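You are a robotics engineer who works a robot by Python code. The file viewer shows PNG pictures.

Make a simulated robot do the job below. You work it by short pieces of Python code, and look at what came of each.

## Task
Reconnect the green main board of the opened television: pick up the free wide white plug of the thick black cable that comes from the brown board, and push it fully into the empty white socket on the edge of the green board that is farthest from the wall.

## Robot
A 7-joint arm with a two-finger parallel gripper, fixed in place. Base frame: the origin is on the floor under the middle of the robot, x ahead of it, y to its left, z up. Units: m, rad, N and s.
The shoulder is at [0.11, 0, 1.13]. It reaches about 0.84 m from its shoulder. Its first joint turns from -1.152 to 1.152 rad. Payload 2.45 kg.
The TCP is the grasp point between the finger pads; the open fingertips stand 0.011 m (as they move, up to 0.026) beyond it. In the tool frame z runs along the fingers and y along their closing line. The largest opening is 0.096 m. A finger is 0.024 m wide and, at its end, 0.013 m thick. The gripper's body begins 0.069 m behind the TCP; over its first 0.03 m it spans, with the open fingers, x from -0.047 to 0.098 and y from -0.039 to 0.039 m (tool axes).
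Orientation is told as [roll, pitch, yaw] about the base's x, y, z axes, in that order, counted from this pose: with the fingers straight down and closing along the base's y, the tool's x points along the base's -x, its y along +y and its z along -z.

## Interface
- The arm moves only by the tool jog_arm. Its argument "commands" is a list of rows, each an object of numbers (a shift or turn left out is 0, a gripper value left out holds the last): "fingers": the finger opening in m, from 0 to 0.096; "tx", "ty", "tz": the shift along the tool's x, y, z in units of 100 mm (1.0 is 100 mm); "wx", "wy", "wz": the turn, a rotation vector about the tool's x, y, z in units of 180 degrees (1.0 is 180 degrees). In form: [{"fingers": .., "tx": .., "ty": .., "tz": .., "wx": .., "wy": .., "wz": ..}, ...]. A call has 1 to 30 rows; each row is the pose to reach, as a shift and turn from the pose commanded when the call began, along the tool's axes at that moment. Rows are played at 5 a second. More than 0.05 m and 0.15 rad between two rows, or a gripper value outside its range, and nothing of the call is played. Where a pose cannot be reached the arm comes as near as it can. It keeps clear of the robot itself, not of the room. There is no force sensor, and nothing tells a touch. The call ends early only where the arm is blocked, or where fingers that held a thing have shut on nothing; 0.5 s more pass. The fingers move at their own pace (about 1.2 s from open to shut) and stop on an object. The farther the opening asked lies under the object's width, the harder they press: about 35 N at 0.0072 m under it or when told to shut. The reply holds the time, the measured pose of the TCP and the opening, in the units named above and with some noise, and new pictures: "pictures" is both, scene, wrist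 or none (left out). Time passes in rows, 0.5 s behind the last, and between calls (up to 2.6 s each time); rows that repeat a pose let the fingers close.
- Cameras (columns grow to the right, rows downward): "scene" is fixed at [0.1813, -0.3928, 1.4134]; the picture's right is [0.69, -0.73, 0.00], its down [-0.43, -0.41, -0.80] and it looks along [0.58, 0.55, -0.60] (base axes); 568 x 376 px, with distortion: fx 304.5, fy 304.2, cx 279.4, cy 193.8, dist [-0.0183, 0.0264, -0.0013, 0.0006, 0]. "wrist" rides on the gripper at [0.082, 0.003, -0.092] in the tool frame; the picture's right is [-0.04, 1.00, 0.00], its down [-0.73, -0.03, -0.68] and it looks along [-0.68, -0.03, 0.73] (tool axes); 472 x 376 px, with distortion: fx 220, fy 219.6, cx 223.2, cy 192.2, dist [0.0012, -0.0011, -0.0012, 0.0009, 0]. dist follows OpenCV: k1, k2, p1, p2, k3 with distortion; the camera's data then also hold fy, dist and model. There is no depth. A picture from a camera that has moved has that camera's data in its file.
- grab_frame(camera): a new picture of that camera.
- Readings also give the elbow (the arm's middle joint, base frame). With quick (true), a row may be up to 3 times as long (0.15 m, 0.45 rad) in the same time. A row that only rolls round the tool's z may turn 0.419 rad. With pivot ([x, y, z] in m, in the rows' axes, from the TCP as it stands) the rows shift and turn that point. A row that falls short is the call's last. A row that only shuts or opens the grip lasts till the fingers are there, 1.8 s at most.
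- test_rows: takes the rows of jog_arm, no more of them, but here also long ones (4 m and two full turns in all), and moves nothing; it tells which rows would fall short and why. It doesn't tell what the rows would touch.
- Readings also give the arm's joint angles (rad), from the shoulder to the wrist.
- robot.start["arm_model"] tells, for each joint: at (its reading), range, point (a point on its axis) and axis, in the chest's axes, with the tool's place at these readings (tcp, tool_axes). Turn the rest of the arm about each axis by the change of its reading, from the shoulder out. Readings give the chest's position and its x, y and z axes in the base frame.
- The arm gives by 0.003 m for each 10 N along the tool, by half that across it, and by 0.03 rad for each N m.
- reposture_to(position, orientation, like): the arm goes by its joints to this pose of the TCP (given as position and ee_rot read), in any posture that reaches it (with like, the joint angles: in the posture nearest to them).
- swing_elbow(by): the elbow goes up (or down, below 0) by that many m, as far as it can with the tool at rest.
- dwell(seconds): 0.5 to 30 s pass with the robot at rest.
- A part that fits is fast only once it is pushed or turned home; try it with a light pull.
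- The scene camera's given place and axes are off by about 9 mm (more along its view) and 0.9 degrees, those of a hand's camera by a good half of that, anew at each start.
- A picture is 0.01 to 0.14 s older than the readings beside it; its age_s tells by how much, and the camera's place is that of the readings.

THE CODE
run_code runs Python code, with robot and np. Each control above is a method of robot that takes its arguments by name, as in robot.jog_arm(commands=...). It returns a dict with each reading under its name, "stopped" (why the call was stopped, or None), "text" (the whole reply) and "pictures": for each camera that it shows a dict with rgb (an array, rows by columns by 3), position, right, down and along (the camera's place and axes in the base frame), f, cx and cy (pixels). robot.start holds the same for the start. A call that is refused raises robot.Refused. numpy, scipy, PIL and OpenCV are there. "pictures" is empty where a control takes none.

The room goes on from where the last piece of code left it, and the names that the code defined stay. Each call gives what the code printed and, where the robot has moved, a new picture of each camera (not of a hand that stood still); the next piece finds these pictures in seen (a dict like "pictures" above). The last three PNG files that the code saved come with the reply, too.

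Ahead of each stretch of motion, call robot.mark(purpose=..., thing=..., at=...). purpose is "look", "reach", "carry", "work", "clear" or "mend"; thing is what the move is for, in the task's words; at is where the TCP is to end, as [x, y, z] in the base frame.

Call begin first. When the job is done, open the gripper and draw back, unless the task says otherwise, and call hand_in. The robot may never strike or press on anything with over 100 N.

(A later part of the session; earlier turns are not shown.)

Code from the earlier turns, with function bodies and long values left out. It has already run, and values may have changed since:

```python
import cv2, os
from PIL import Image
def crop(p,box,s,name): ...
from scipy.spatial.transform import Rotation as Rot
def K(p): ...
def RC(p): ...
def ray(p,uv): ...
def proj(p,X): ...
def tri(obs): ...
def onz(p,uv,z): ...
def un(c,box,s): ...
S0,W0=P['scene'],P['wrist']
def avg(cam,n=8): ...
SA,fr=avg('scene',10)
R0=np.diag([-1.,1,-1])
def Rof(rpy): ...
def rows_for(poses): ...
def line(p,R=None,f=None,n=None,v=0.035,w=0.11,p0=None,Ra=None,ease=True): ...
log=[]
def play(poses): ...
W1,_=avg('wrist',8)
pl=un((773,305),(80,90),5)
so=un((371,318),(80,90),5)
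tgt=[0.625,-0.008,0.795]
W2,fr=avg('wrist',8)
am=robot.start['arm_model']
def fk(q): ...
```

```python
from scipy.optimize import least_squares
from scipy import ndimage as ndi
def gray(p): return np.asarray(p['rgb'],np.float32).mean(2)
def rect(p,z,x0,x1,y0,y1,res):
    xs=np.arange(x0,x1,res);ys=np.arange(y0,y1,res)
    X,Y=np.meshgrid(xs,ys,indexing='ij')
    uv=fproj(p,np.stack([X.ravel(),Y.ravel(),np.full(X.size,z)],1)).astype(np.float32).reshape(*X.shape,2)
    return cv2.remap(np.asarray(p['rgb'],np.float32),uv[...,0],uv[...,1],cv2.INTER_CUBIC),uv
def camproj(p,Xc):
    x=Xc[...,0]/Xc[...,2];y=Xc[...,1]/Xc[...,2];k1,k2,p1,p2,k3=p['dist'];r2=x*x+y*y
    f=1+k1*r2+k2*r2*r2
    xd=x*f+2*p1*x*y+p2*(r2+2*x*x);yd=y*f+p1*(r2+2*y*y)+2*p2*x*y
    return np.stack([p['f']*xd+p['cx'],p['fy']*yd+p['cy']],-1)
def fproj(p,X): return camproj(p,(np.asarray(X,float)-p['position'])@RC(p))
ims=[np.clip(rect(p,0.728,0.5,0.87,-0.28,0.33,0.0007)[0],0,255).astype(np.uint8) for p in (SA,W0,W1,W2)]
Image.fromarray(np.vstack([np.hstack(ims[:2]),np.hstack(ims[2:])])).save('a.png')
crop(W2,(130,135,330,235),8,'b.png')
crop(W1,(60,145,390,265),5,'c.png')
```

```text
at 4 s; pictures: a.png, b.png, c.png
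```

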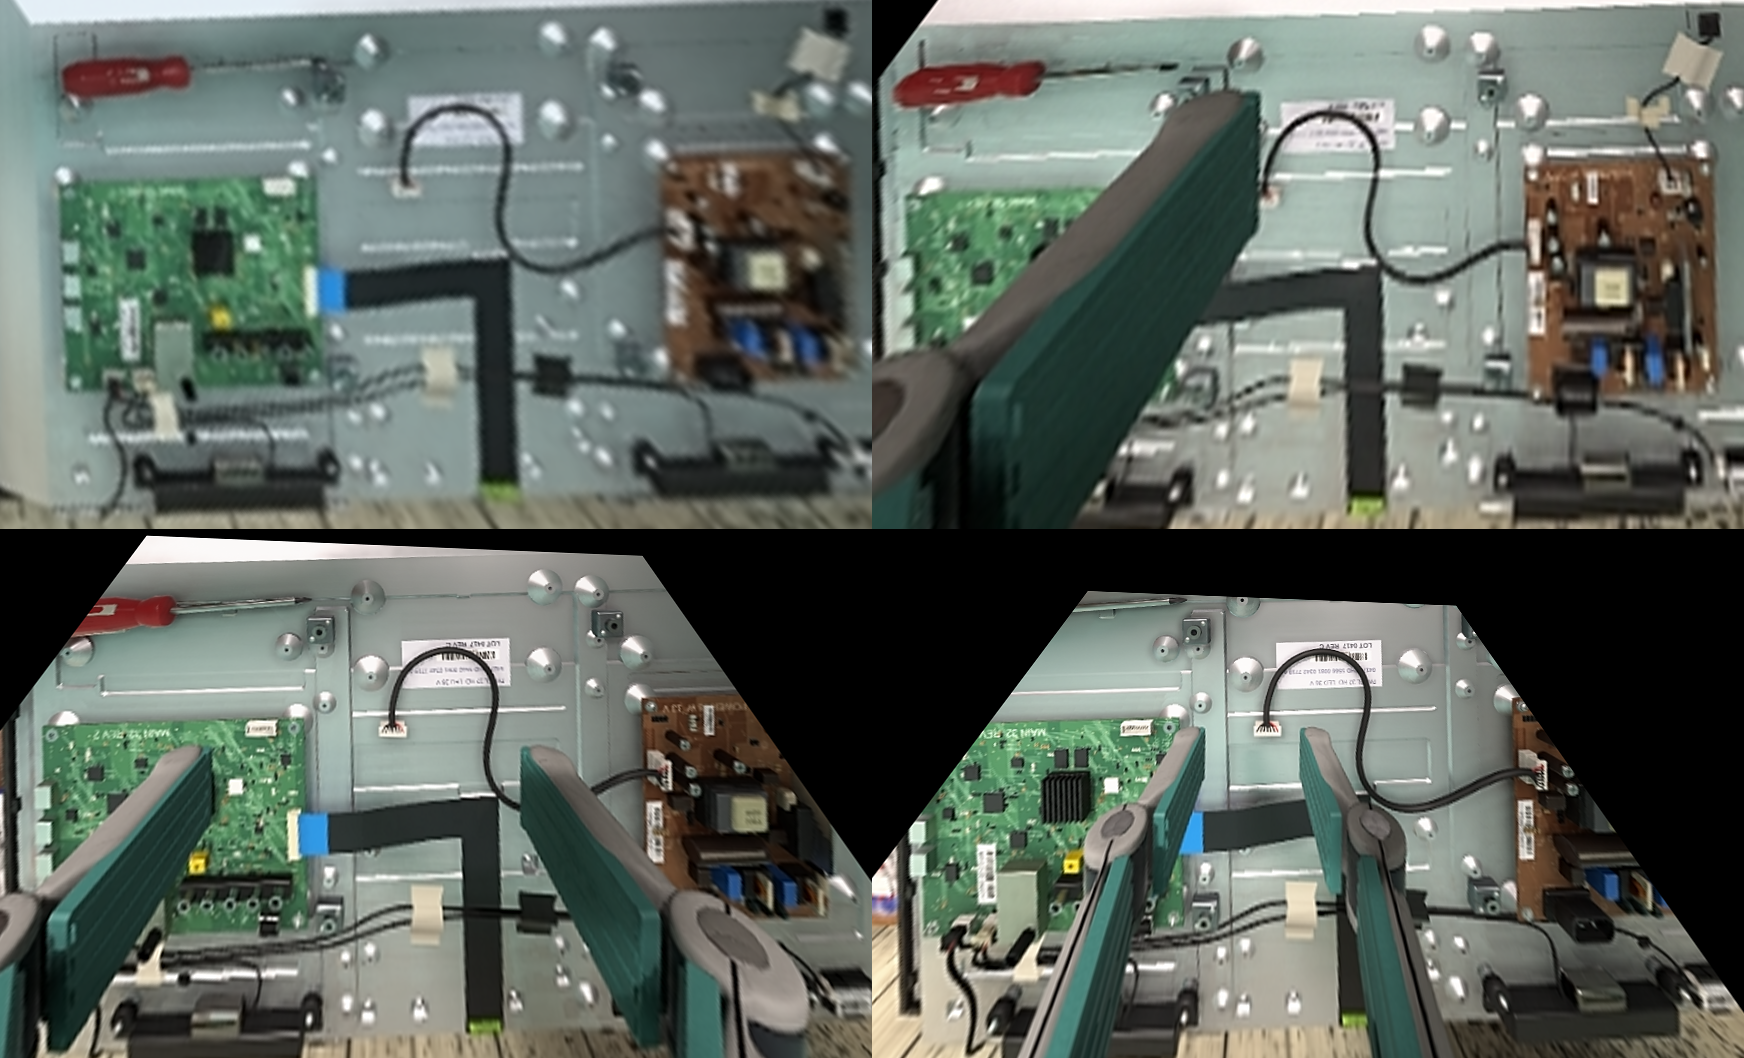

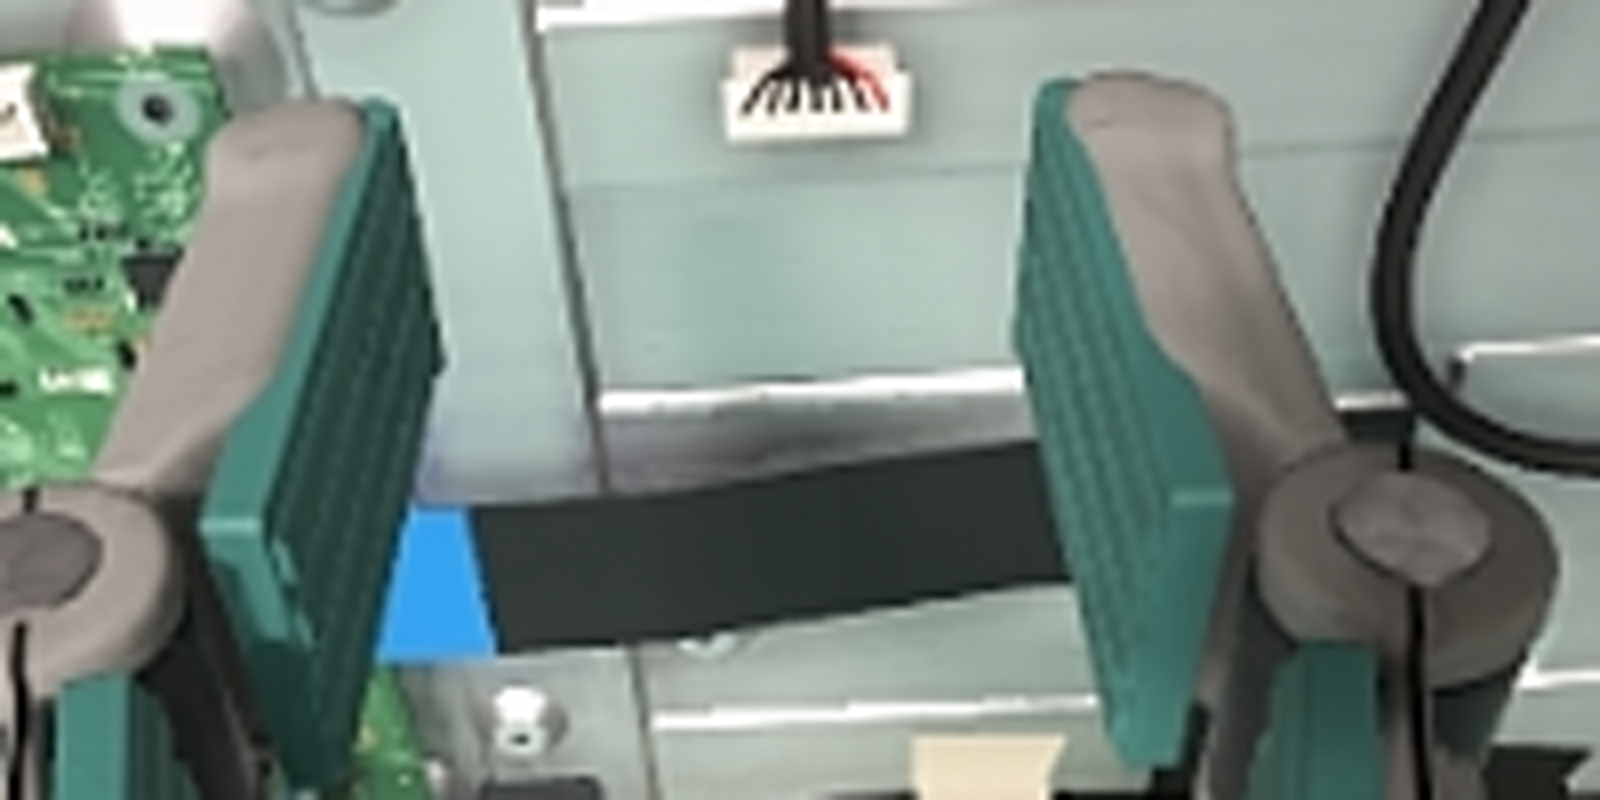

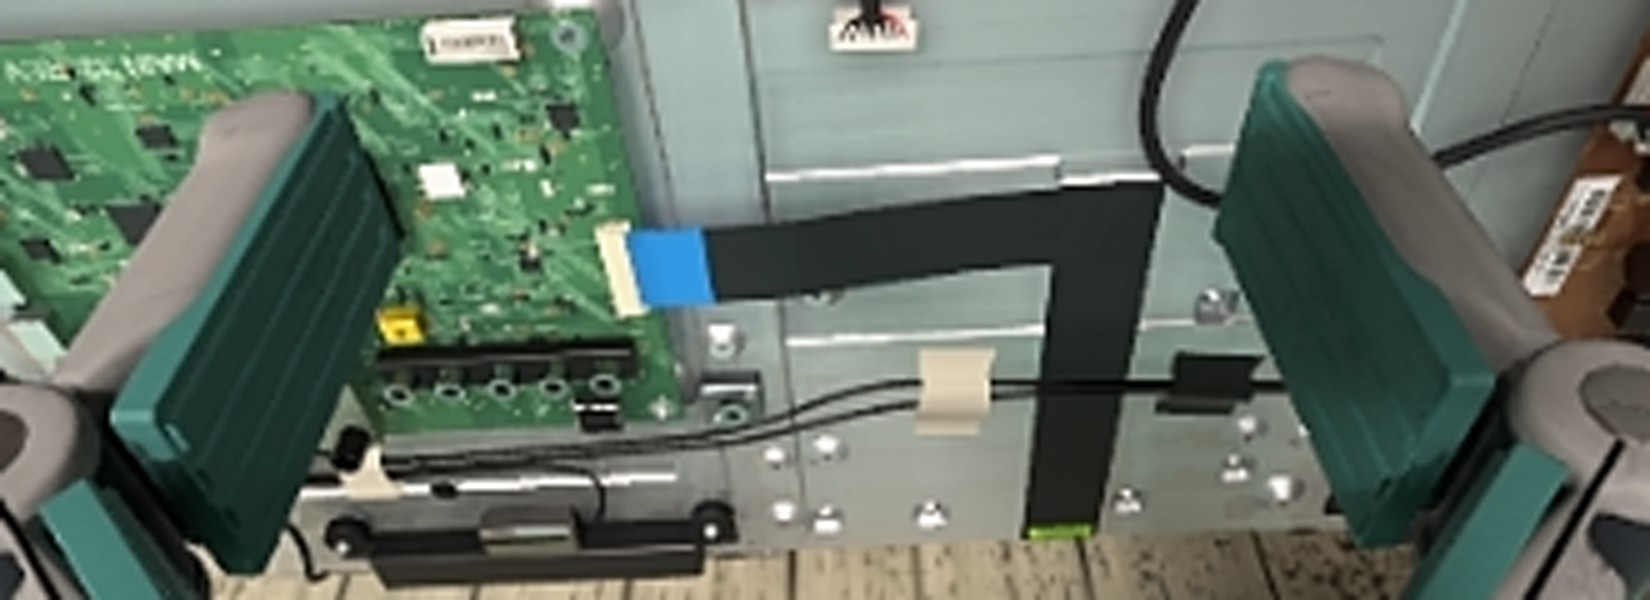

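```python
def fingermask(kind):
    m=np.ones((376,472),np.uint8)
    if kind=='open':
        polys=[[(98,160),(131,160),(144,193),(112,262),(150,325),(60,376),(28,235),(70,218)],[(309,153),(342,156),(372,208),(416,222),(400,376),(300,325),(330,262),(299,193)]]
    elif kind=='45':
        polys=[[(153,145),(182,144),(189,182),(164,250),(166,376),(108,376),(112,197),(140,190)],[(256,141),(286,141),(300,187),(329,198),(335,376),(278,376),(270,240),(253,178)]]
    else: polys=kind
    for p in polys: cv2.fillPoly(m,[np.array(p,np.int32)],0)
    m[315:]=0;m[:2]=0;m[:,:2]=0;m[:,-2:]=0
    return m
GR=(0.728,0.5,0.87,-0.28,0.33,0.0005)
def prep(p,m):
    im,uv=rect(p,*GR)
    mm=cv2.remap(m,uv[...,0],uv[...,1],cv2.INTER_NEAREST)
    return im,uv,mm
def grid2uv(p,c): return fproj(p,[GR[1]+c[1]*GR[5],GR[3]+c[0]*GR[5],GR[0]])
def match(A,B,pts,h,s,blurA=0,thr=0.85,off=(0,0),blurB=0):
    ia=cv2.GaussianBlur(A[0],(0,0),blurA) if blurA else A[0]
    ib=cv2.GaussianBlur(B[0],(0,0),blurB) if blurB else B[0]
    out={}
    for i,(x,y) in enumerate(pts):
        xb,yb=x+off[0],y+off[1]
        if min(x,y,xb,yb)<h+s or max(x,xb)+h+s>=ia.shape[1] or max(y,yb)+h+s>=ia.shape[0]: continue
        if not A[2][y-h:y+h+1,x-h:x+h+1].all(): continue
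        c=cv2.matchTemplate(ib[yb-h-s:yb+h+s+1,xb-h-s:xb+h+s+1],ia[y-h:y+h+1,x-h:x+h+1],cv2.TM_CCOEFF_NORMED)
        j,k=np.unravel_index(c.argmax(),c.shape)
        if c[j,k]<thr or j in(0,2*s) or k in (0,2*s): continue
        g=np.array([c[j,k+1]-c[j,k-1],c[j+1,k]-c[j-1,k]])/2
        hxy=(c[j+1,k+1]+c[j-1,k-1]-c[j+1,k-1]-c[j-1,k+1])/4
        H=np.array([[c[j,k+1]+c[j,k-1]-2*c[j,k],hxy],[hxy,c[j+1,k]+c[j-1,k]-2*c[j,k]]])
        e=np.linalg.eigvalsh(-H)
        if e[0]<=0 or e[0]/e[1]<0.15: continue
        d=-np.linalg.solve(H,g)
        X,Y=xb+k-s,yb+j-s
        if not B[2][Y-h:Y+h+1,X-h:X+h+1].all() or abs(d).max()>1: continue
        out[i]=(X+d[0],Y+d[1])
    return out
R2=prep(W2,fingermask('45'));R1=prep(W1,fingermask('open'));RW0=prep(W0,fingermask('open'));RS=prep(SA,np.ones((376,568),np.uint8))
pts=cv2.goodFeaturesToTrack(R1[0].mean(2),900,0.004,10,mask=cv2.erode(R1[2],np.ones((25,25),np.uint8)),blockSize=9)[:,0].astype(int)
m2=match(R1,R2,pts,11,14,0,0.88,blurB=0.6);m0=match(R1,RW0,pts,22,20,1.8,0.88);ms=match(R1,RS,pts,26,28,2.8,0.86,off=(18,-10))
print(len(pts),len(m2),len(m0),len(ms))
views=[W0,W1,W2,SA]
obs=[]
for i,c in enumerate(pts):
    o=[(1,c)]+[(v,m[i]) for v,m in ((2,m2),(0,m0),(3,ms)) if i in m]
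    if len(o)>1:
        for v,cc in o: obs.append((i,v,grid2uv(views[v],cc)))
from scipy.sparse import lil_matrix
def BA(views,obs,scene_idx=(3,),sp=0.0005,sr=0.001):
    ids=sorted({o[0] for o in obs});idx={a:i for i,a in enumerate(ids)}
    pi=np.array([idx[o[0]] for o in obs]);vi=np.array([o[1] for o in obs]);uv=np.array([o[2] for o in obs])
    X=np.zeros((len(ids),3))
    for o in obs[::-1]: X[idx[o[0]]]=onz(views[o[1]],o[2],0.728)
    nv=len(views);nc=3+6*nv
    def cams(x):
        out=[]
        for v,p in enumerate(views):
            R=Rot.from_rotvec(x[3+6*v:6+6*v]).as_matrix()@RC(p)
            if v not in scene_idx: R=R@Rot.from_rotvec(x[:3]).as_matrix()
            q=dict(p);q['position']=p['position']+x[6+6*v:9+6*v];q['right'],q['down'],q['along']=R.T;out.append(q)
        return out
    def res(x,X):
        r=np.zeros((len(obs),2))
        for v,q in enumerate(cams(x)):
            s=vi==v; r[s]=fproj(q,X[pi[s]])-uv[s]
        return r
    sig=np.r_[[0.006]*3,np.concatenate([[0.012]*3+[0.009]*3 if v in scene_idx else [sr]*3+[sp]*3 for v in range(nv)])]
    x=np.zeros(nc)
    for it in range(25):
        r=res(x,X)
        Jc=np.stack([(res(x+1e-6*np.eye(nc)[k],X)-r)/1e-6 for k in range(nc)],-1)
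        Jp=np.stack([(res(x,X+1e-6*np.eye(3)[k])-r)/1e-6 for k in range(3)],-1)
        sc=max(0.2,4*0.6**it)
        w=1/(1+(r**2).sum(1)/sc**2)/0.2**2
        Hcc=np.einsum('o,oik,oil->kl',w,Jc,Jc)+np.diag(1/sig**2);gc=np.einsum('o,oik,oi->k',w,Jc,r)+x/sig**2
        Hpp=np.zeros((len(ids),3,3));gp=np.zeros((len(ids),3));Hcp=np.zeros((len(ids),nc,3))
        np.add.at(Hpp,pi,np.einsum('o,oik,oil->okl',w,Jp,Jp));np.add.at(gp,pi,np.einsum('o,oik,oi->ok',w,Jp,r));np.add.at(Hcp,pi,np.einsum('o,oik,oil->okl',w,Jc,Jp))
        Hi=np.linalg.inv(Hpp+np.eye(3)*1e3)
        Sm=Hcc-np.einsum('pka,pab,plb->kl',Hcp,Hi,Hcp,optimize=True);g=gc-np.einsum('pka,pab,pb->k',Hcp,Hi,gp,optimize=True)
        dx=-np.linalg.solve(Sm,g);X=X-np.einsum('pab,pb->pa',Hi,gp+np.einsum('pka,k->pa',Hcp,dx));x=x+dx
    r=res(x,X);sd=np.sqrt(np.diag(np.linalg.inv(Sm)))
    print('mount',x[:3],sd[:3]);print(x[3:].reshape(-1,6));print('med res',[float(np.round(np.median(np.linalg.norm(r[vi==v],axis=1)),3)) for v in range(nv)])
    return cams(x),X,ids,x,r,pi
C,X,ids,xx,rr,pi=BA(views,obs)
def plane(X,box,name):
    s=(X[:,0]>box[0])&(X[:,0]<box[1])&(X[:,1]>box[2])&(X[:,1]<box[3]);Y=X[s];c=Y.mean(0)
    f=least_squares(lambda a:a[0]+a[1]*(Y[:,0]-c[0])+a[2]*(Y[:,1]-c[1])-Y[:,2],[np.median(Y[:,2]),0,0],loss='cauchy',f_scale=0.0005)
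    print(name,s.sum(),c,f.x,np.median(abs(f.fun)),np.median(Y[:,2]))
plane(X,(0.63,0.77,-0.24,-0.07),'green');plane(X,(0.575,0.615,0.0,0.08),'label');plane(X,(0.62,0.76,0.17,0.3),'brown')
```

```text
861 234 140 319
mount [0.0024 0.0152 0.0009] [0.0025 0.0019 0.0035]
[[-0.0004 -0.0002  0.0003  0.0002  0.     -0.0002]
 [ 0.0008  0.0003  0.0002 -0.0004  0.0002  0.0004]
 [-0.0001 -0.0001 -0.0003  0.0002 -0.0002 -0.0002]
 [-0.0093 -0.006  -0.0025 -0.0096 -0.013   0.0191]]
med res [0.073, 0.036, 0.048, 0.115]
green 108 [ 0.6781 -0.1417  0.7198] [0.7198 0.0042 0.0051] 0.00044940481216421135 0.7197544283415205
label 25 [0.5978 0.0476 0.7114] [ 0.7115  0.013  -0.0105] 0.0003826467920666765 0.7115308996566458
brown 91 [0.6801 0.2186 0.726 ] [0.7284 0.0132 0.1893] 0.003779976144621111 0.7250745617327053
at 4 s; pictures: none, as the robot has not moved
```

```python
def zoom(p,box,s,marks=None,gam=1.0,lines=None,interp=cv2.INTER_CUBIC,tick=5):
    x0,y0,x1,y1=box
    im=cv2.resize(np.ascontiguousarray(np.asarray(p['rgb'],np.float32)[y0:y1,x0:x1]),None,fx=s,fy=s,interpolation=interp)
    im=(255*(np.clip(im,0,255)/255)**gam).astype(np.uint8)
    t=lambda u,v:(int(round((u-x0+.5)*s-.5)),int(round((v-y0+.5)*s-.5)))
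    for u in range(-(-x0//tick)*tick,x1,tick):
        a=t(u,y0)[0];cv2.line(im,(a,0),(a,8),(255,0,0),1);cv2.putText(im,str(u),(a-12,20),0,0.4,(255,0,0),1)
    for v in range(-(-y0//tick)*tick,y1,tick):
        a=t(x0,v)[1];cv2.line(im,(0,a),(8,a),(255,0,0),1);cv2.putText(im,str(v),(10,a+4),0,0.4,(255,0,0),1)
    if marks is not None:
        for u,v in marks: cv2.drawMarker(im,t(u,v),(255,0,255),cv2.MARKER_CROSS,10,1)
    if lines is not None:
        for a,b,c in lines: cv2.line(im,t(*a),t(*b),c,1,cv2.LINE_AA)
    return im
def save(name,*ims): Image.fromarray(np.hstack(ims)).save(name)
save('a.png',zoom(W2,(145,138,195,218),12,gam=0.7),zoom(W2,(248,138,298,218),12,gam=0.7))
save('b.png',zoom(W1,(75,158,150,245),11,gam=0.7),zoom(W1,(295,151,370,238),11,gam=0.7))
save('c.png',zoom(W0,(75,158,150,245),11,gam=0.7),zoom(W0,(295,151,370,238),11,gam=0.7))
```

```text
at 4 s; pictures: a.png, b.png, c.png
```

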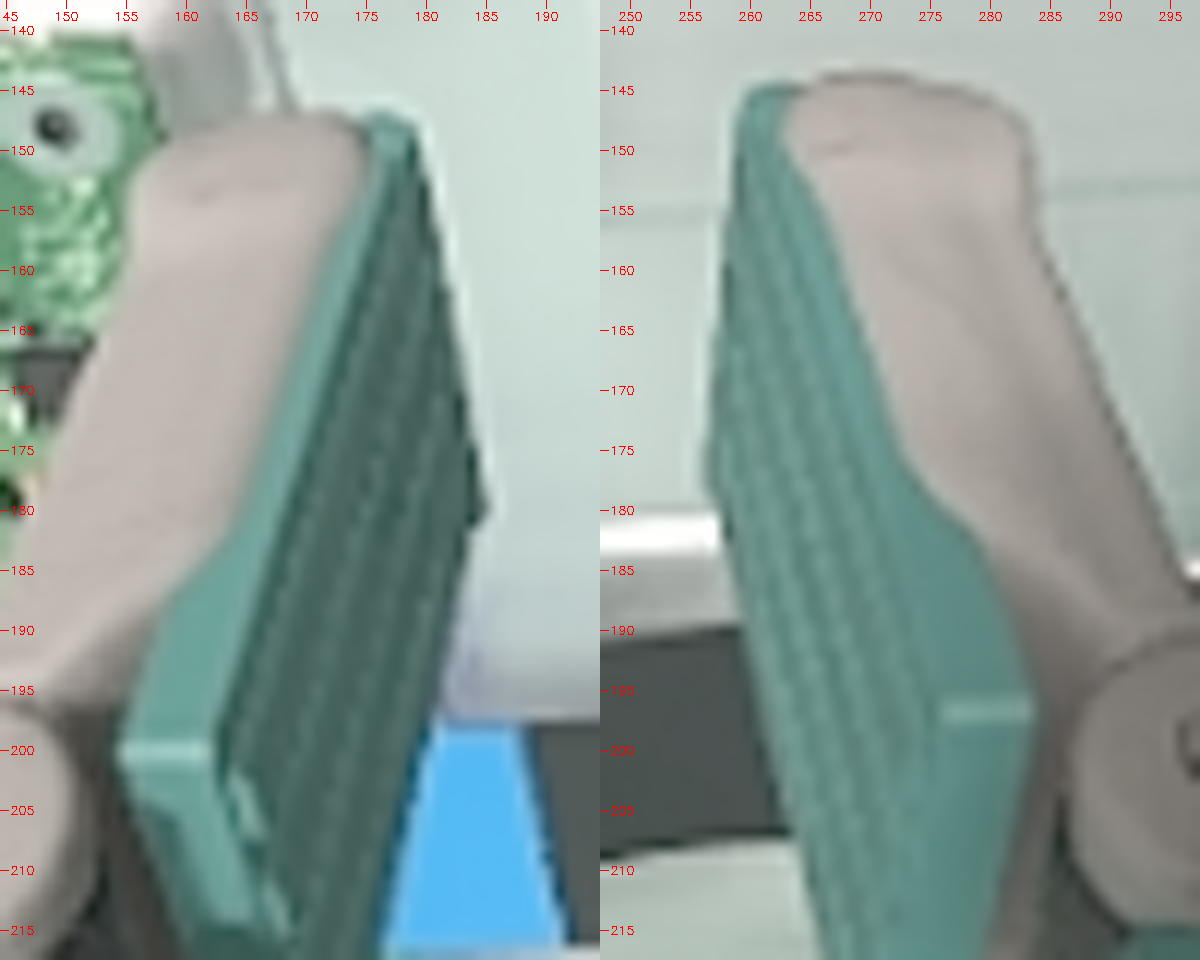

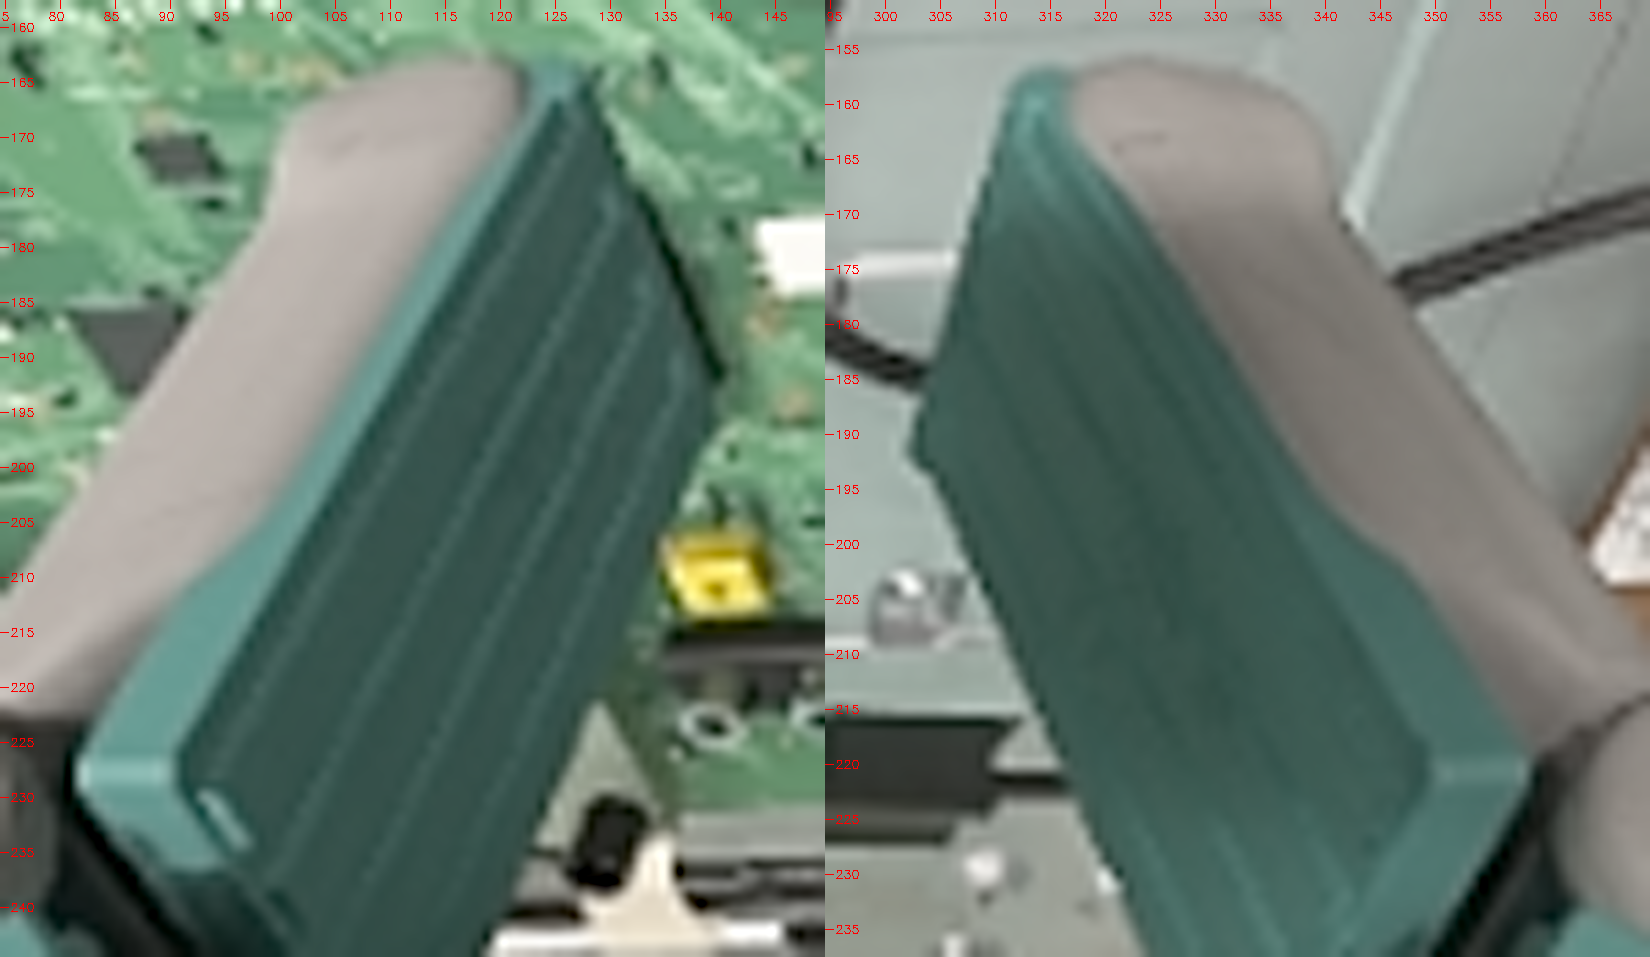

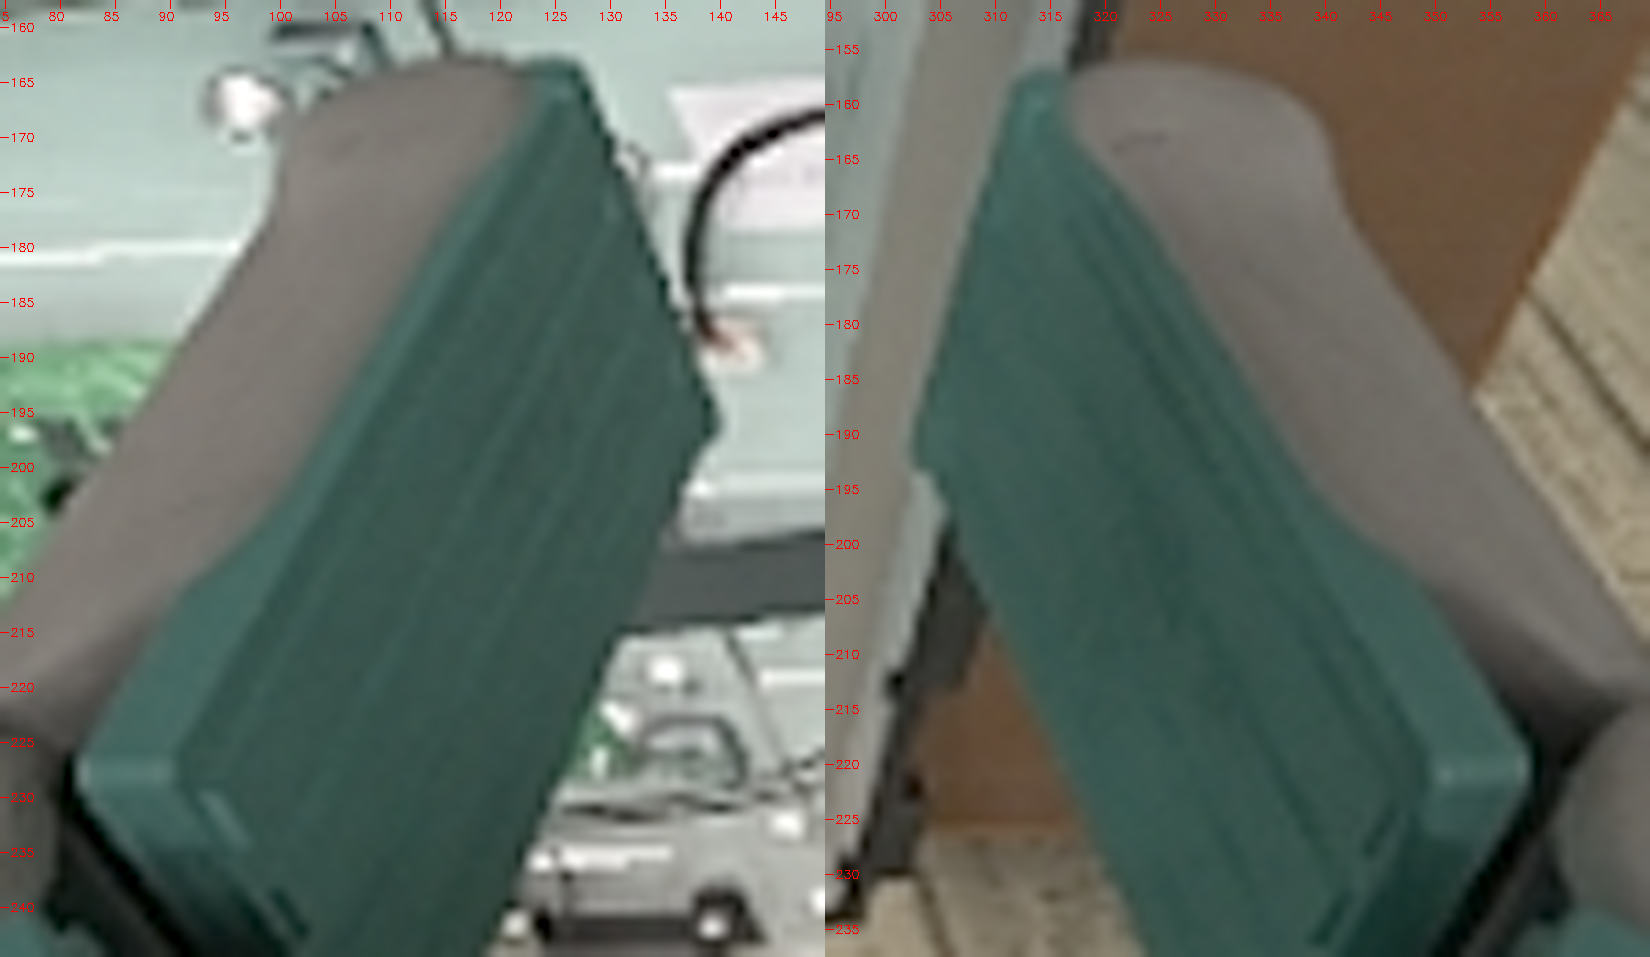

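```python
Rtc=np.mean([Rof(r['ee_rot']).T@RC(w) for r,w in zip([robot.start]+log,(W0,W1,W2))],0);u,s,vt=np.linalg.svd(Rtc);Rtc=u@vt
ttc=[Rof(r['ee_rot']).T@(w['position']-r['position']) for r,w in zip([robot.start]+log,(W0,W1,W2))]
print(Rtc,ttc)
ttc=np.mean(ttc,0)
def toolcam(m):
    q=dict(W0);q['position']=ttc;q['right'],q['down'],q['along']=(Rtc@Rot.from_rotvec(m).as_matrix()).T;return q
FF=[(0.0451,'nt',(178.8,147.3),(259.5,145.0)),(0.0451,'ft',(185.0,180.3),(256.2,178.0)),(0.0451,'nb',(162.2,200.1),(275.6,196.7)),
(0.0958,'nt',(127.0,163.3),(311.8,157.2)),(0.0958,'ft',(139.8,197.0),(302.3,192.0)),(0.0958,'nb',(90.3,227.8),(349.5,220.5))]
def sym(q,w,a,b):
    o,da=ray(q,a);o,db=ray(q,b)
    t=np.linalg.lstsq(np.c_[-da,db],np.array([0,w,0]),rcond=None)[0]
    return o+(da*t[0]+db*t[1])/2,db*t[1]-da*t[0]
for m in (np.zeros(3),xx[:3]):
    print(m)
    for w,n,a,b in FF: print(w,n,*sym(toolcam(m),w,a,b))
for nm,(c1,c2) in (('nom',(W1,W2)),('BA',(C[1],C[2]))):
    print(nm)
    for n,a,b in (('plug FL',(268,605),(215,595)),('plug FR',(675,597),(752,575)),('plug NL',(260,480),(195,408)),('plug NR',(685,455),(768,385))):
        print(n,*tri([(c1,un(a,(215,130),24)),(c2,un(b,(212,128),24))]))
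    for n,a,b in (('sock FL',(262,545),(237,580)),('sock FR',(697,525),(820,540))):
        print(n,*tri([(c1,un(a,(135,135),24)),(c2,un(b,(102,132),24))]))
```

```text
[[-0.0405 -0.7327 -0.6793]
 [ 0.9992 -0.0293 -0.0279]
 [ 0.0006 -0.6799  0.7333]] [array([ 0.0806,  0.0022, -0.0935]), array([ 0.0815,  0.0032, -0.0925]), array([ 0.0821,  0.0028, -0.0939])]
[0. 0. 0.]
0.0451 nt [ 0.0169 -0.0024  0.0143] [-0.0003  0.0451 -0.0002]
0.0451 ft [-0.0071 -0.0027  0.0144] [0.     0.0451 0.    ]
0.0451 nb [ 0.0203 -0.0017 -0.0309] [0.0001 0.0451 0.0001]
0.0958 nt [ 0.0162 -0.0026  0.0015] [-0.      0.0958 -0.    ]
0.0958 ft [-0.0076 -0.0028  0.0008] [0.0001 0.0958 0.0001]
0.0958 nb [ 0.0176 -0.002  -0.0418] [0.0002 0.0958 0.0002]
[0.0024 0.0152 0.0009]
0.0451 nt [ 0.017  -0.0004  0.0145] [-0.0002  0.0451 -0.0001]
0.0451 ft [-0.0069 -0.0005  0.0147] [0.     0.0451 0.    ]
0.0451 nb [ 0.0203 -0.0003 -0.0307] [0.     0.0451 0.    ]
0.0958 nt [ 0.0163 -0.0005  0.0017] [0.0001 0.0958 0.    ]
0.0958 ft [-0.0075 -0.0005  0.001 ] [0.     0.0958 0.    ]
0.0958 nb [ 0.0176 -0.0003 -0.0416] [0.     0.0958 0.    ]
nom
plug FL [ 0.6919 -0.0159  0.6551] [0.00046771050573575816, 0.000467710505735672]
plug FR [0.6056 0.0003 0.7896] [0.0007657558205462699, 0.0007657558205461934]
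plug NL [ 0.657  -0.0151  0.6963] [0.0008855410520411081, 0.0008855410520412369]
plug NR [0.6234 0.0036 0.7515] [0.0008376087222290924, 0.0008376087222290813]
sock FL [ 0.6508 -0.1124  0.7187] [9.483638999051458e-05, 9.483638999062237e-05]
sock FR [ 0.6511 -0.0907  0.7172] [0.0003505283903773081, 0.00035052839037720725]
BA
plug FL [ 0.6601 -0.0107  0.7036] [6.105983319558143e-05, 6.105983319558102e-05]
plug FR [0.6464 0.0089 0.7252] [3.192579559791786e-06, 3.192579559806414e-06]
plug NL [ 0.6414 -0.0109  0.7211] [0.00017964999553586727, 0.00017964999553573717]
plug NR [0.6436 0.01   0.7168] [5.2564043234792354e-05, 5.256404323480313e-05]
sock FL [ 0.6467 -0.1051  0.7244] [0.000159293010850578, 0.0001592930108506675]
sock FR [ 0.6457 -0.0834  0.725 ] [6.945821416370485e-05, 6.945821416384574e-05]
at 4 s; pictures: none, as the robot has not moved
```

```python
for z in (0.718,0.721,0.724):
    q=[onz(C[2],un(b,(212,128),24),z) for b in ((215,595),(752,575),(195,408),(768,385))]
    print(z,np.array(q).ravel(),np.arctan2(-(q[1]-q[0])[0],(q[1]-q[0])[1]),np.arctan2(-(q[3]-q[2])[0],(q[3]-q[2])[1]))
print('bottom',[onz(C[2],un(b,(212,128),24),0.7115) for b in ((228,318),(712,300))])
q=[onz(C[2],un(b,(102,132),24),0.725) for b in ((237,580),(820,540),(160,370),(745,335))];print(np.array(q),np.arctan2(-(q[1]-q[0])[0],(q[1]-q[0])[1]))
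print('sock bottom',[onz(C[2],un(b,(102,132),24),0.7198) for b in ((195,310),(778,268))])
print(tri([(C[2],un((482,490),(212,128),24)),(C[1],un((472,535),(215,130),24)),(C[3],un((385,300),(255,235),12)),(C[0],(141,189.8))]))
ims=[np.clip(rect(p,0.72,0.57,0.70,-0.13,0.06,0.00025)[0],0,255).astype(np.uint8) for p in (C[3],C[0],C[1],C[2])]
Image.fromarray(np.vstack([np.hstack(ims[:2]),np.hstack(ims[2:])])).save('a.png')
```

```text
0.718 [ 0.651  -0.0104  0.718   0.6509  0.0096  0.718   0.6431 -0.0109  0.718
  0.6429  0.01    0.718 ] 0.005585685314185573 0.008200032746732318
0.721 [ 0.6491 -0.0104  0.721   0.649   0.0093  0.721   0.6413 -0.0108  0.721
  0.6412  0.0097  0.721 ] 0.0055856853141851084 0.008200032746732049
0.724 [ 0.6472 -0.0103  0.724   0.6471  0.009   0.724   0.6396 -0.0107  0.724
  0.6394  0.0094  0.724 ] 0.0055856853141788895 0.00820003274673177
bottom [array([ 0.6431, -0.0096,  0.7115]), array([0.6431, 0.0084, 0.7115])]
[[ 0.6465 -0.1048  0.725 ]
 [ 0.6456 -0.0834  0.725 ]
 [ 0.6379 -0.1043  0.725 ]
 [ 0.6372 -0.0835  0.725 ]] 0.04257246665315911
sock bottom [array([ 0.6385, -0.1052,  0.7198]), array([ 0.6376, -0.0839,  0.7198])]
(array([0.6487, 0.0002, 0.7156]), [0.0006356142612625562, 0.0006734443347442544, 0.0006101350586115266, 0.0011517546078444966])
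at 4 s; pictures: a.png
```

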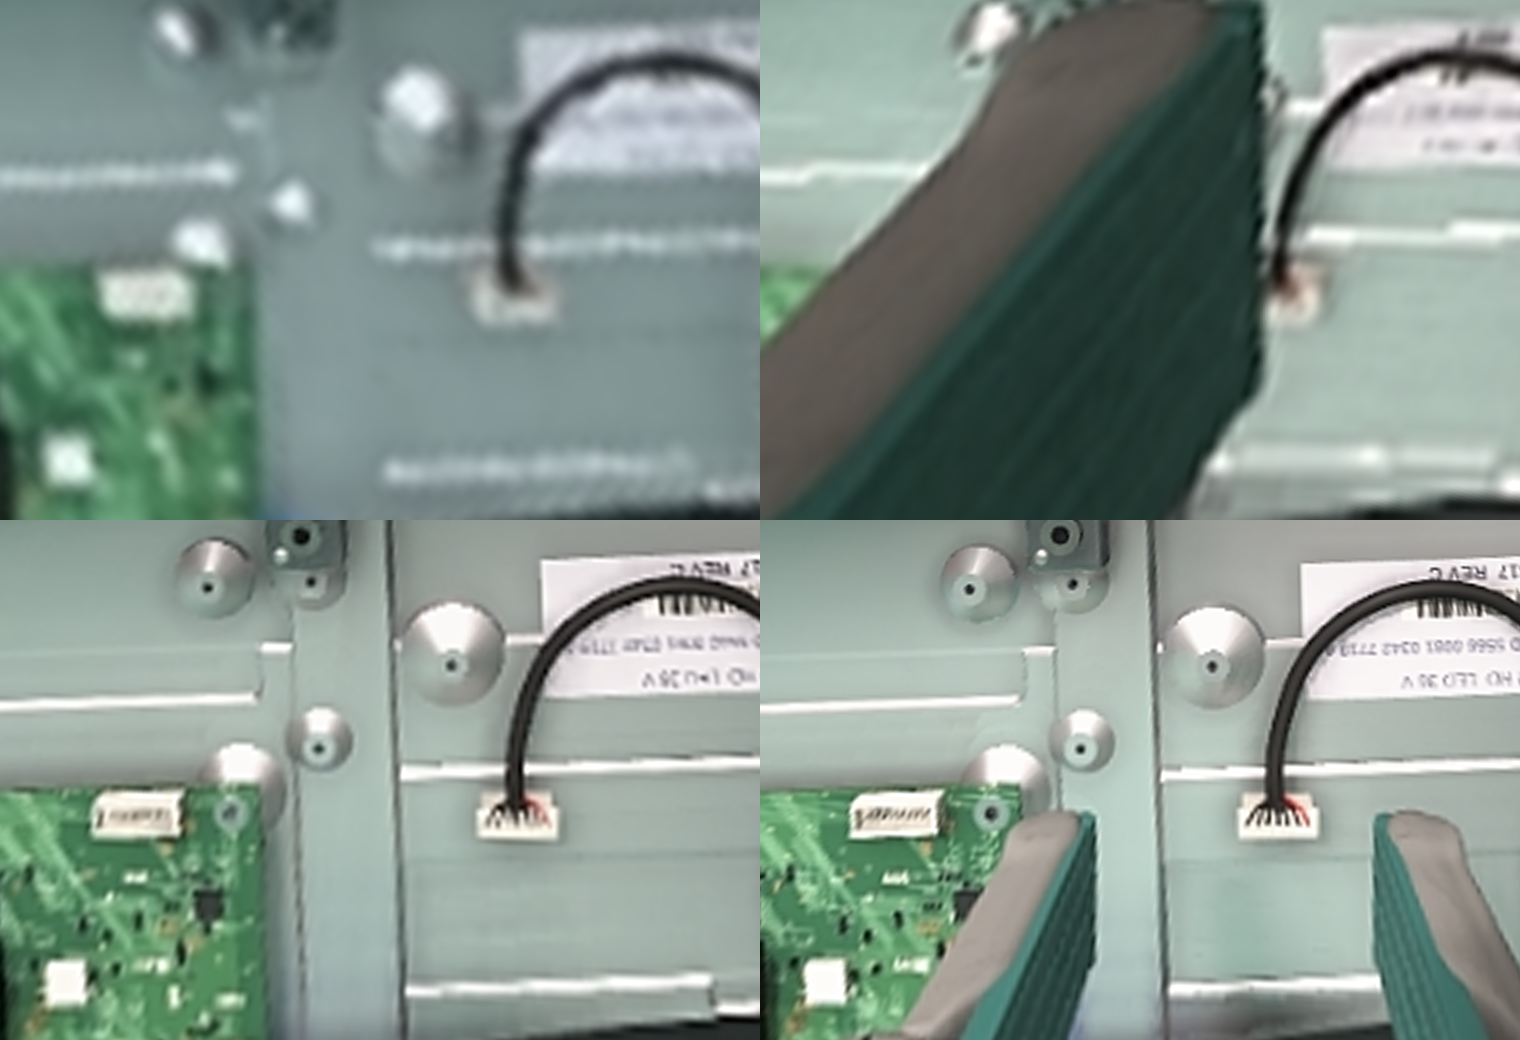

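```python
tgt=[0.6495,0.0,0.748]
robot.mark(purpose='reach',thing='free wide white plug',at=tgt)
r=play(line(tgt,R=Rof([0,0,0.005]),f=0.031,n=5))
W3,fr=avg('wrist',10)
S3,_=avg('scene',6)
print(W3['position'],fk(r['joint angles']))
save('a.png',zoom(W3,(175,120,270,195),12))
save('b.png',zoom(W3,(55,135,115,185),18))
```

```text
time: 5.3
position: [0.6503, 0.0002, 0.7494]
ee_rot: [0.001, 0.001, 0.003]
opening: 0.0314
joint angles: [-0.007, 1.363, -0.014, 1.051, 0.024, 0.728, -0.016]
elbow: [0.4333, 0.0038, 1.1674]
joints allow a turn about the tool's z of: [3.491, -3.491]
chest position: [0.11, 0.0002, 1.1296]
chest axes: [[1.0, 0.0, 0.0], [0.0, 1.0, 0.0], [0.0, 0.0, 1.0]]
cmd [0.6495 0.     0.748 ] [0.    0.    0.005] stopped None
[0.5676 0.0034 0.8424] (array([0.6498, 0.0004, 0.749 ]), array([0.0021, 0.0002, 0.0023]))
at 5 s; pictures: scene, wrist, a.png, b.png
```

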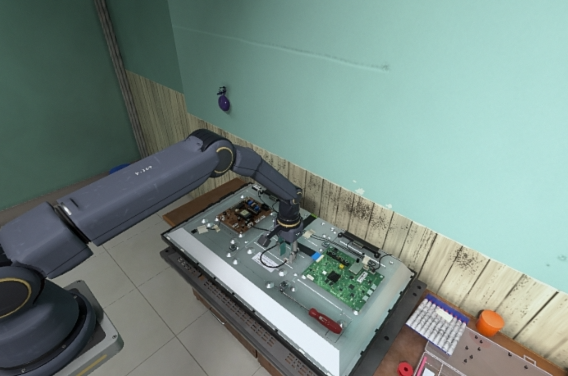

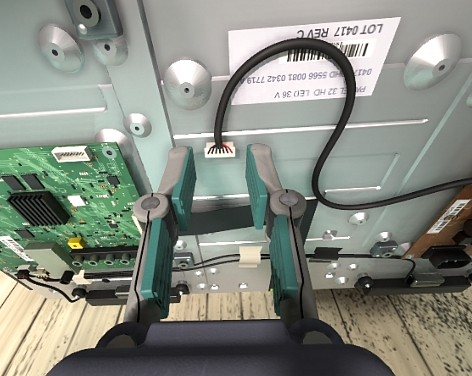

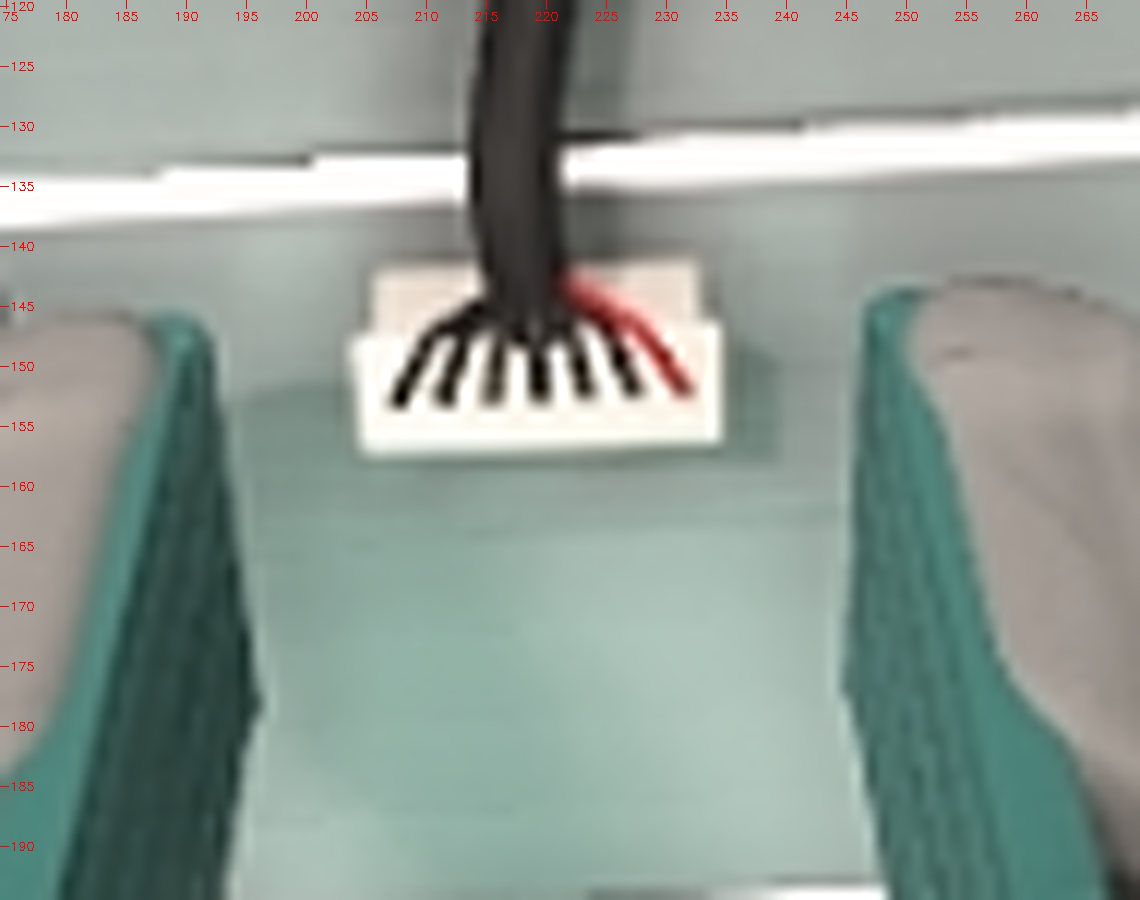

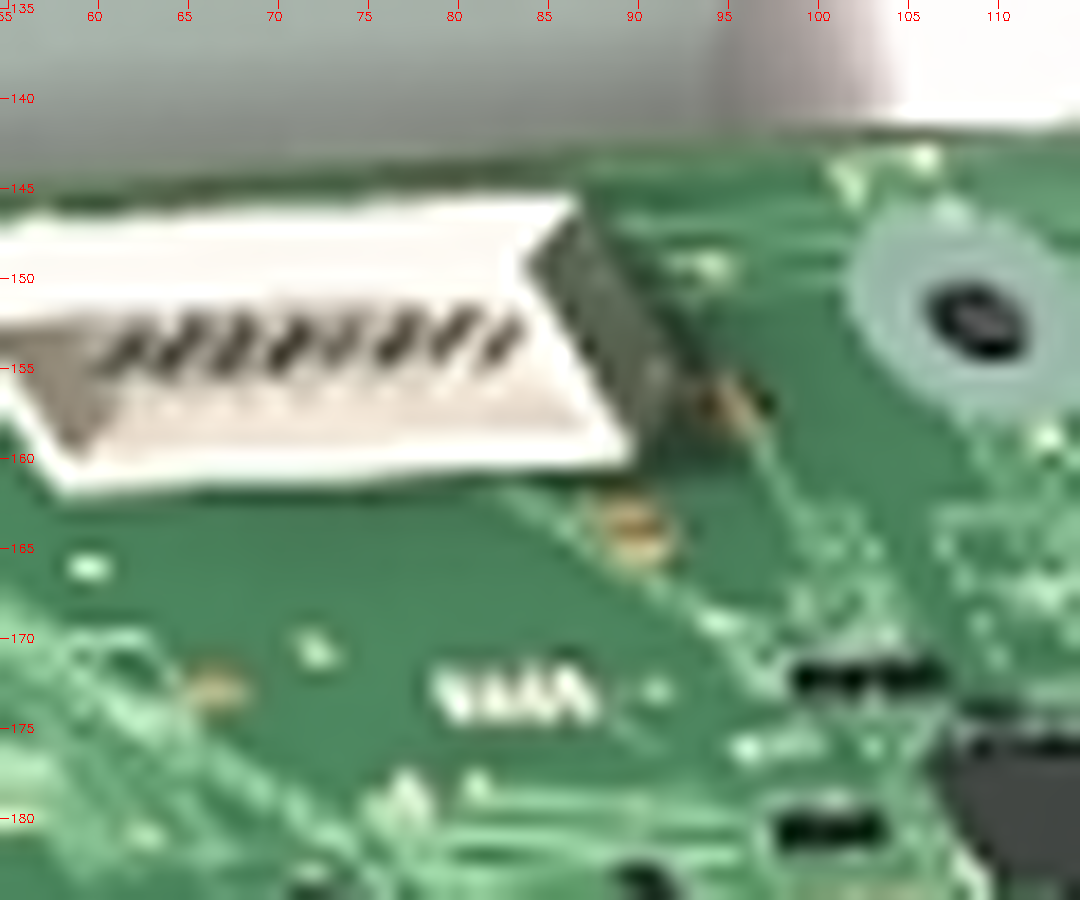

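```python
GR=(0.716,0.5,0.87,-0.28,0.33,0.0004)
def corr(p,m):
    q=dict(p);q['right'],q['down'],q['along']=(RC(p)@Rot.from_rotvec(m).as_matrix()).T;return q
M31=[[(166,143),(195,142),(199,180),(180,240),(176,376),(118,376),(128,195),(156,188)],[(243,140),(274,140),(282,185),(310,195),(322,376),(264,376),(262,240),(250,230),(241,178)]]
views=[W0,W1,W2,SA,W3];Cs=C+[corr(W3,xx[:3])]
masks=[fingermask('open'),fingermask('open'),fingermask('45'),np.ones((376,568),np.uint8),fingermask(M31)]
def run_all(views,Cs,masks,refs):
    RR=[prep(c,m) for c,m in zip(Cs,masks)]
    pxs=[np.linalg.norm(c['position']-[0.65,-0.04,0.716])/c['f']/GR[5]*0.45 for c in Cs]
    obs=[]
    for a in refs:
        pts=cv2.goodFeaturesToTrack(RR[a][0].mean(2),700,0.004,16,mask=cv2.erode(RR[a][2],np.ones((29,29),np.uint8)),blockSize=11)[:,0].astype(int)
        ms={}
        for b in range(len(views)):
            if b==a: continue
            d=pxs[b]**2-pxs[a]**2
            ms[b]=match(RR[a],RR[b],pts,28 if b in(0,3) else 14,12,np.sqrt(max(d,0)),0.9,blurB=np.sqrt(max(-d,0)))
        for i,c in enumerate(pts):
            o=[(a,c)]+[(v,m[i]) for v,m in ms.items() if i in m]
            if len(o)>2:
                for v,cc in o: obs.append((a*10000+i,v,grid2uv(Cs[v],cc)))
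    print(len(obs))
    return obs,BA(views,obs)
obs,(C,X,ids,xx,rr,pi)=run_all(views,Cs,masks,[1,4])
plane(X,(0.63,0.77,-0.24,-0.07),'green');plane(X,(0.575,0.615,0.0,0.08),'label')
save('a.png',zoom(W3,(45,138,100,168),22,gam=1.8))
save('b.png',zoom(W3,(198,135,242,163),26,gam=2.0))
save('c.png',zoom(W2,(420,145,465,190),14),zoom(W1,(370,145,415,190),14),zoom(W0,(200,175,245,220),14))
for w,n,a,b in FF+[(0.0314,'nt',(191.8,145.6),(246.7,143.9)),(0.0314,'ft',(196.3,178.5),(244.8,177.0))]: print(w,n,*sym(toolcam(xx[:3]),w,a,b))
```

```text
861
mount [0.0042 0.0162 0.0002] [0.0024 0.0018 0.0037]
[[-0.0004 -0.0004  0.0004  0.0002  0.     -0.0002]
 [ 0.0013 -0.0003  0.0007 -0.0005  0.0004  0.0002]
 [ 0.0005 -0.0006  0.0001 -0.0001  0.0001 -0.0003]
 [-0.0066 -0.0036  0.0007 -0.0073 -0.0162  0.0193]
 [-0.0011  0.0014 -0.0009  0.0004 -0.0005  0.0002]]
med res [0.125, 0.081, 0.066, 0.116, 0.062]
green 57 [ 0.6672 -0.1261  0.7192] [0.7192 0.0075 0.0056] 0.000294642703698611 0.7191724625331599
label 34 [0.5981 0.0488 0.7111] [ 0.7115 -0.0318  0.0232] 0.0003541035365517975 0.7110924993955452
0.0451 nt [ 0.0172 -0.0003  0.0146] [-0.0001  0.0451 -0.0001]
0.0451 ft [-0.0067 -0.0004  0.0148] [0.0001 0.0451 0.0001]
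0.0451 nb [ 0.0204 -0.0002 -0.0306] [0.     0.0451 0.    ]
0.0958 nt [ 0.0165 -0.0004  0.0018] [0.0001 0.0958 0.0001]
0.0958 ft [-0.0073 -0.0003  0.0012] [0.0001 0.0958 0.0001]
0.0958 nb [ 0.0177 -0.0002 -0.0415] [0.     0.0958 0.    ]
0.0314 nt [ 0.0163 -0.0002  0.0177] [-0.      0.0314 -0.    ]
0.0314 ft [-0.008  -0.0004  0.0178] [0.     0.0314 0.    ]
at 5 s; pictures: a.png, b.png, c.png
```

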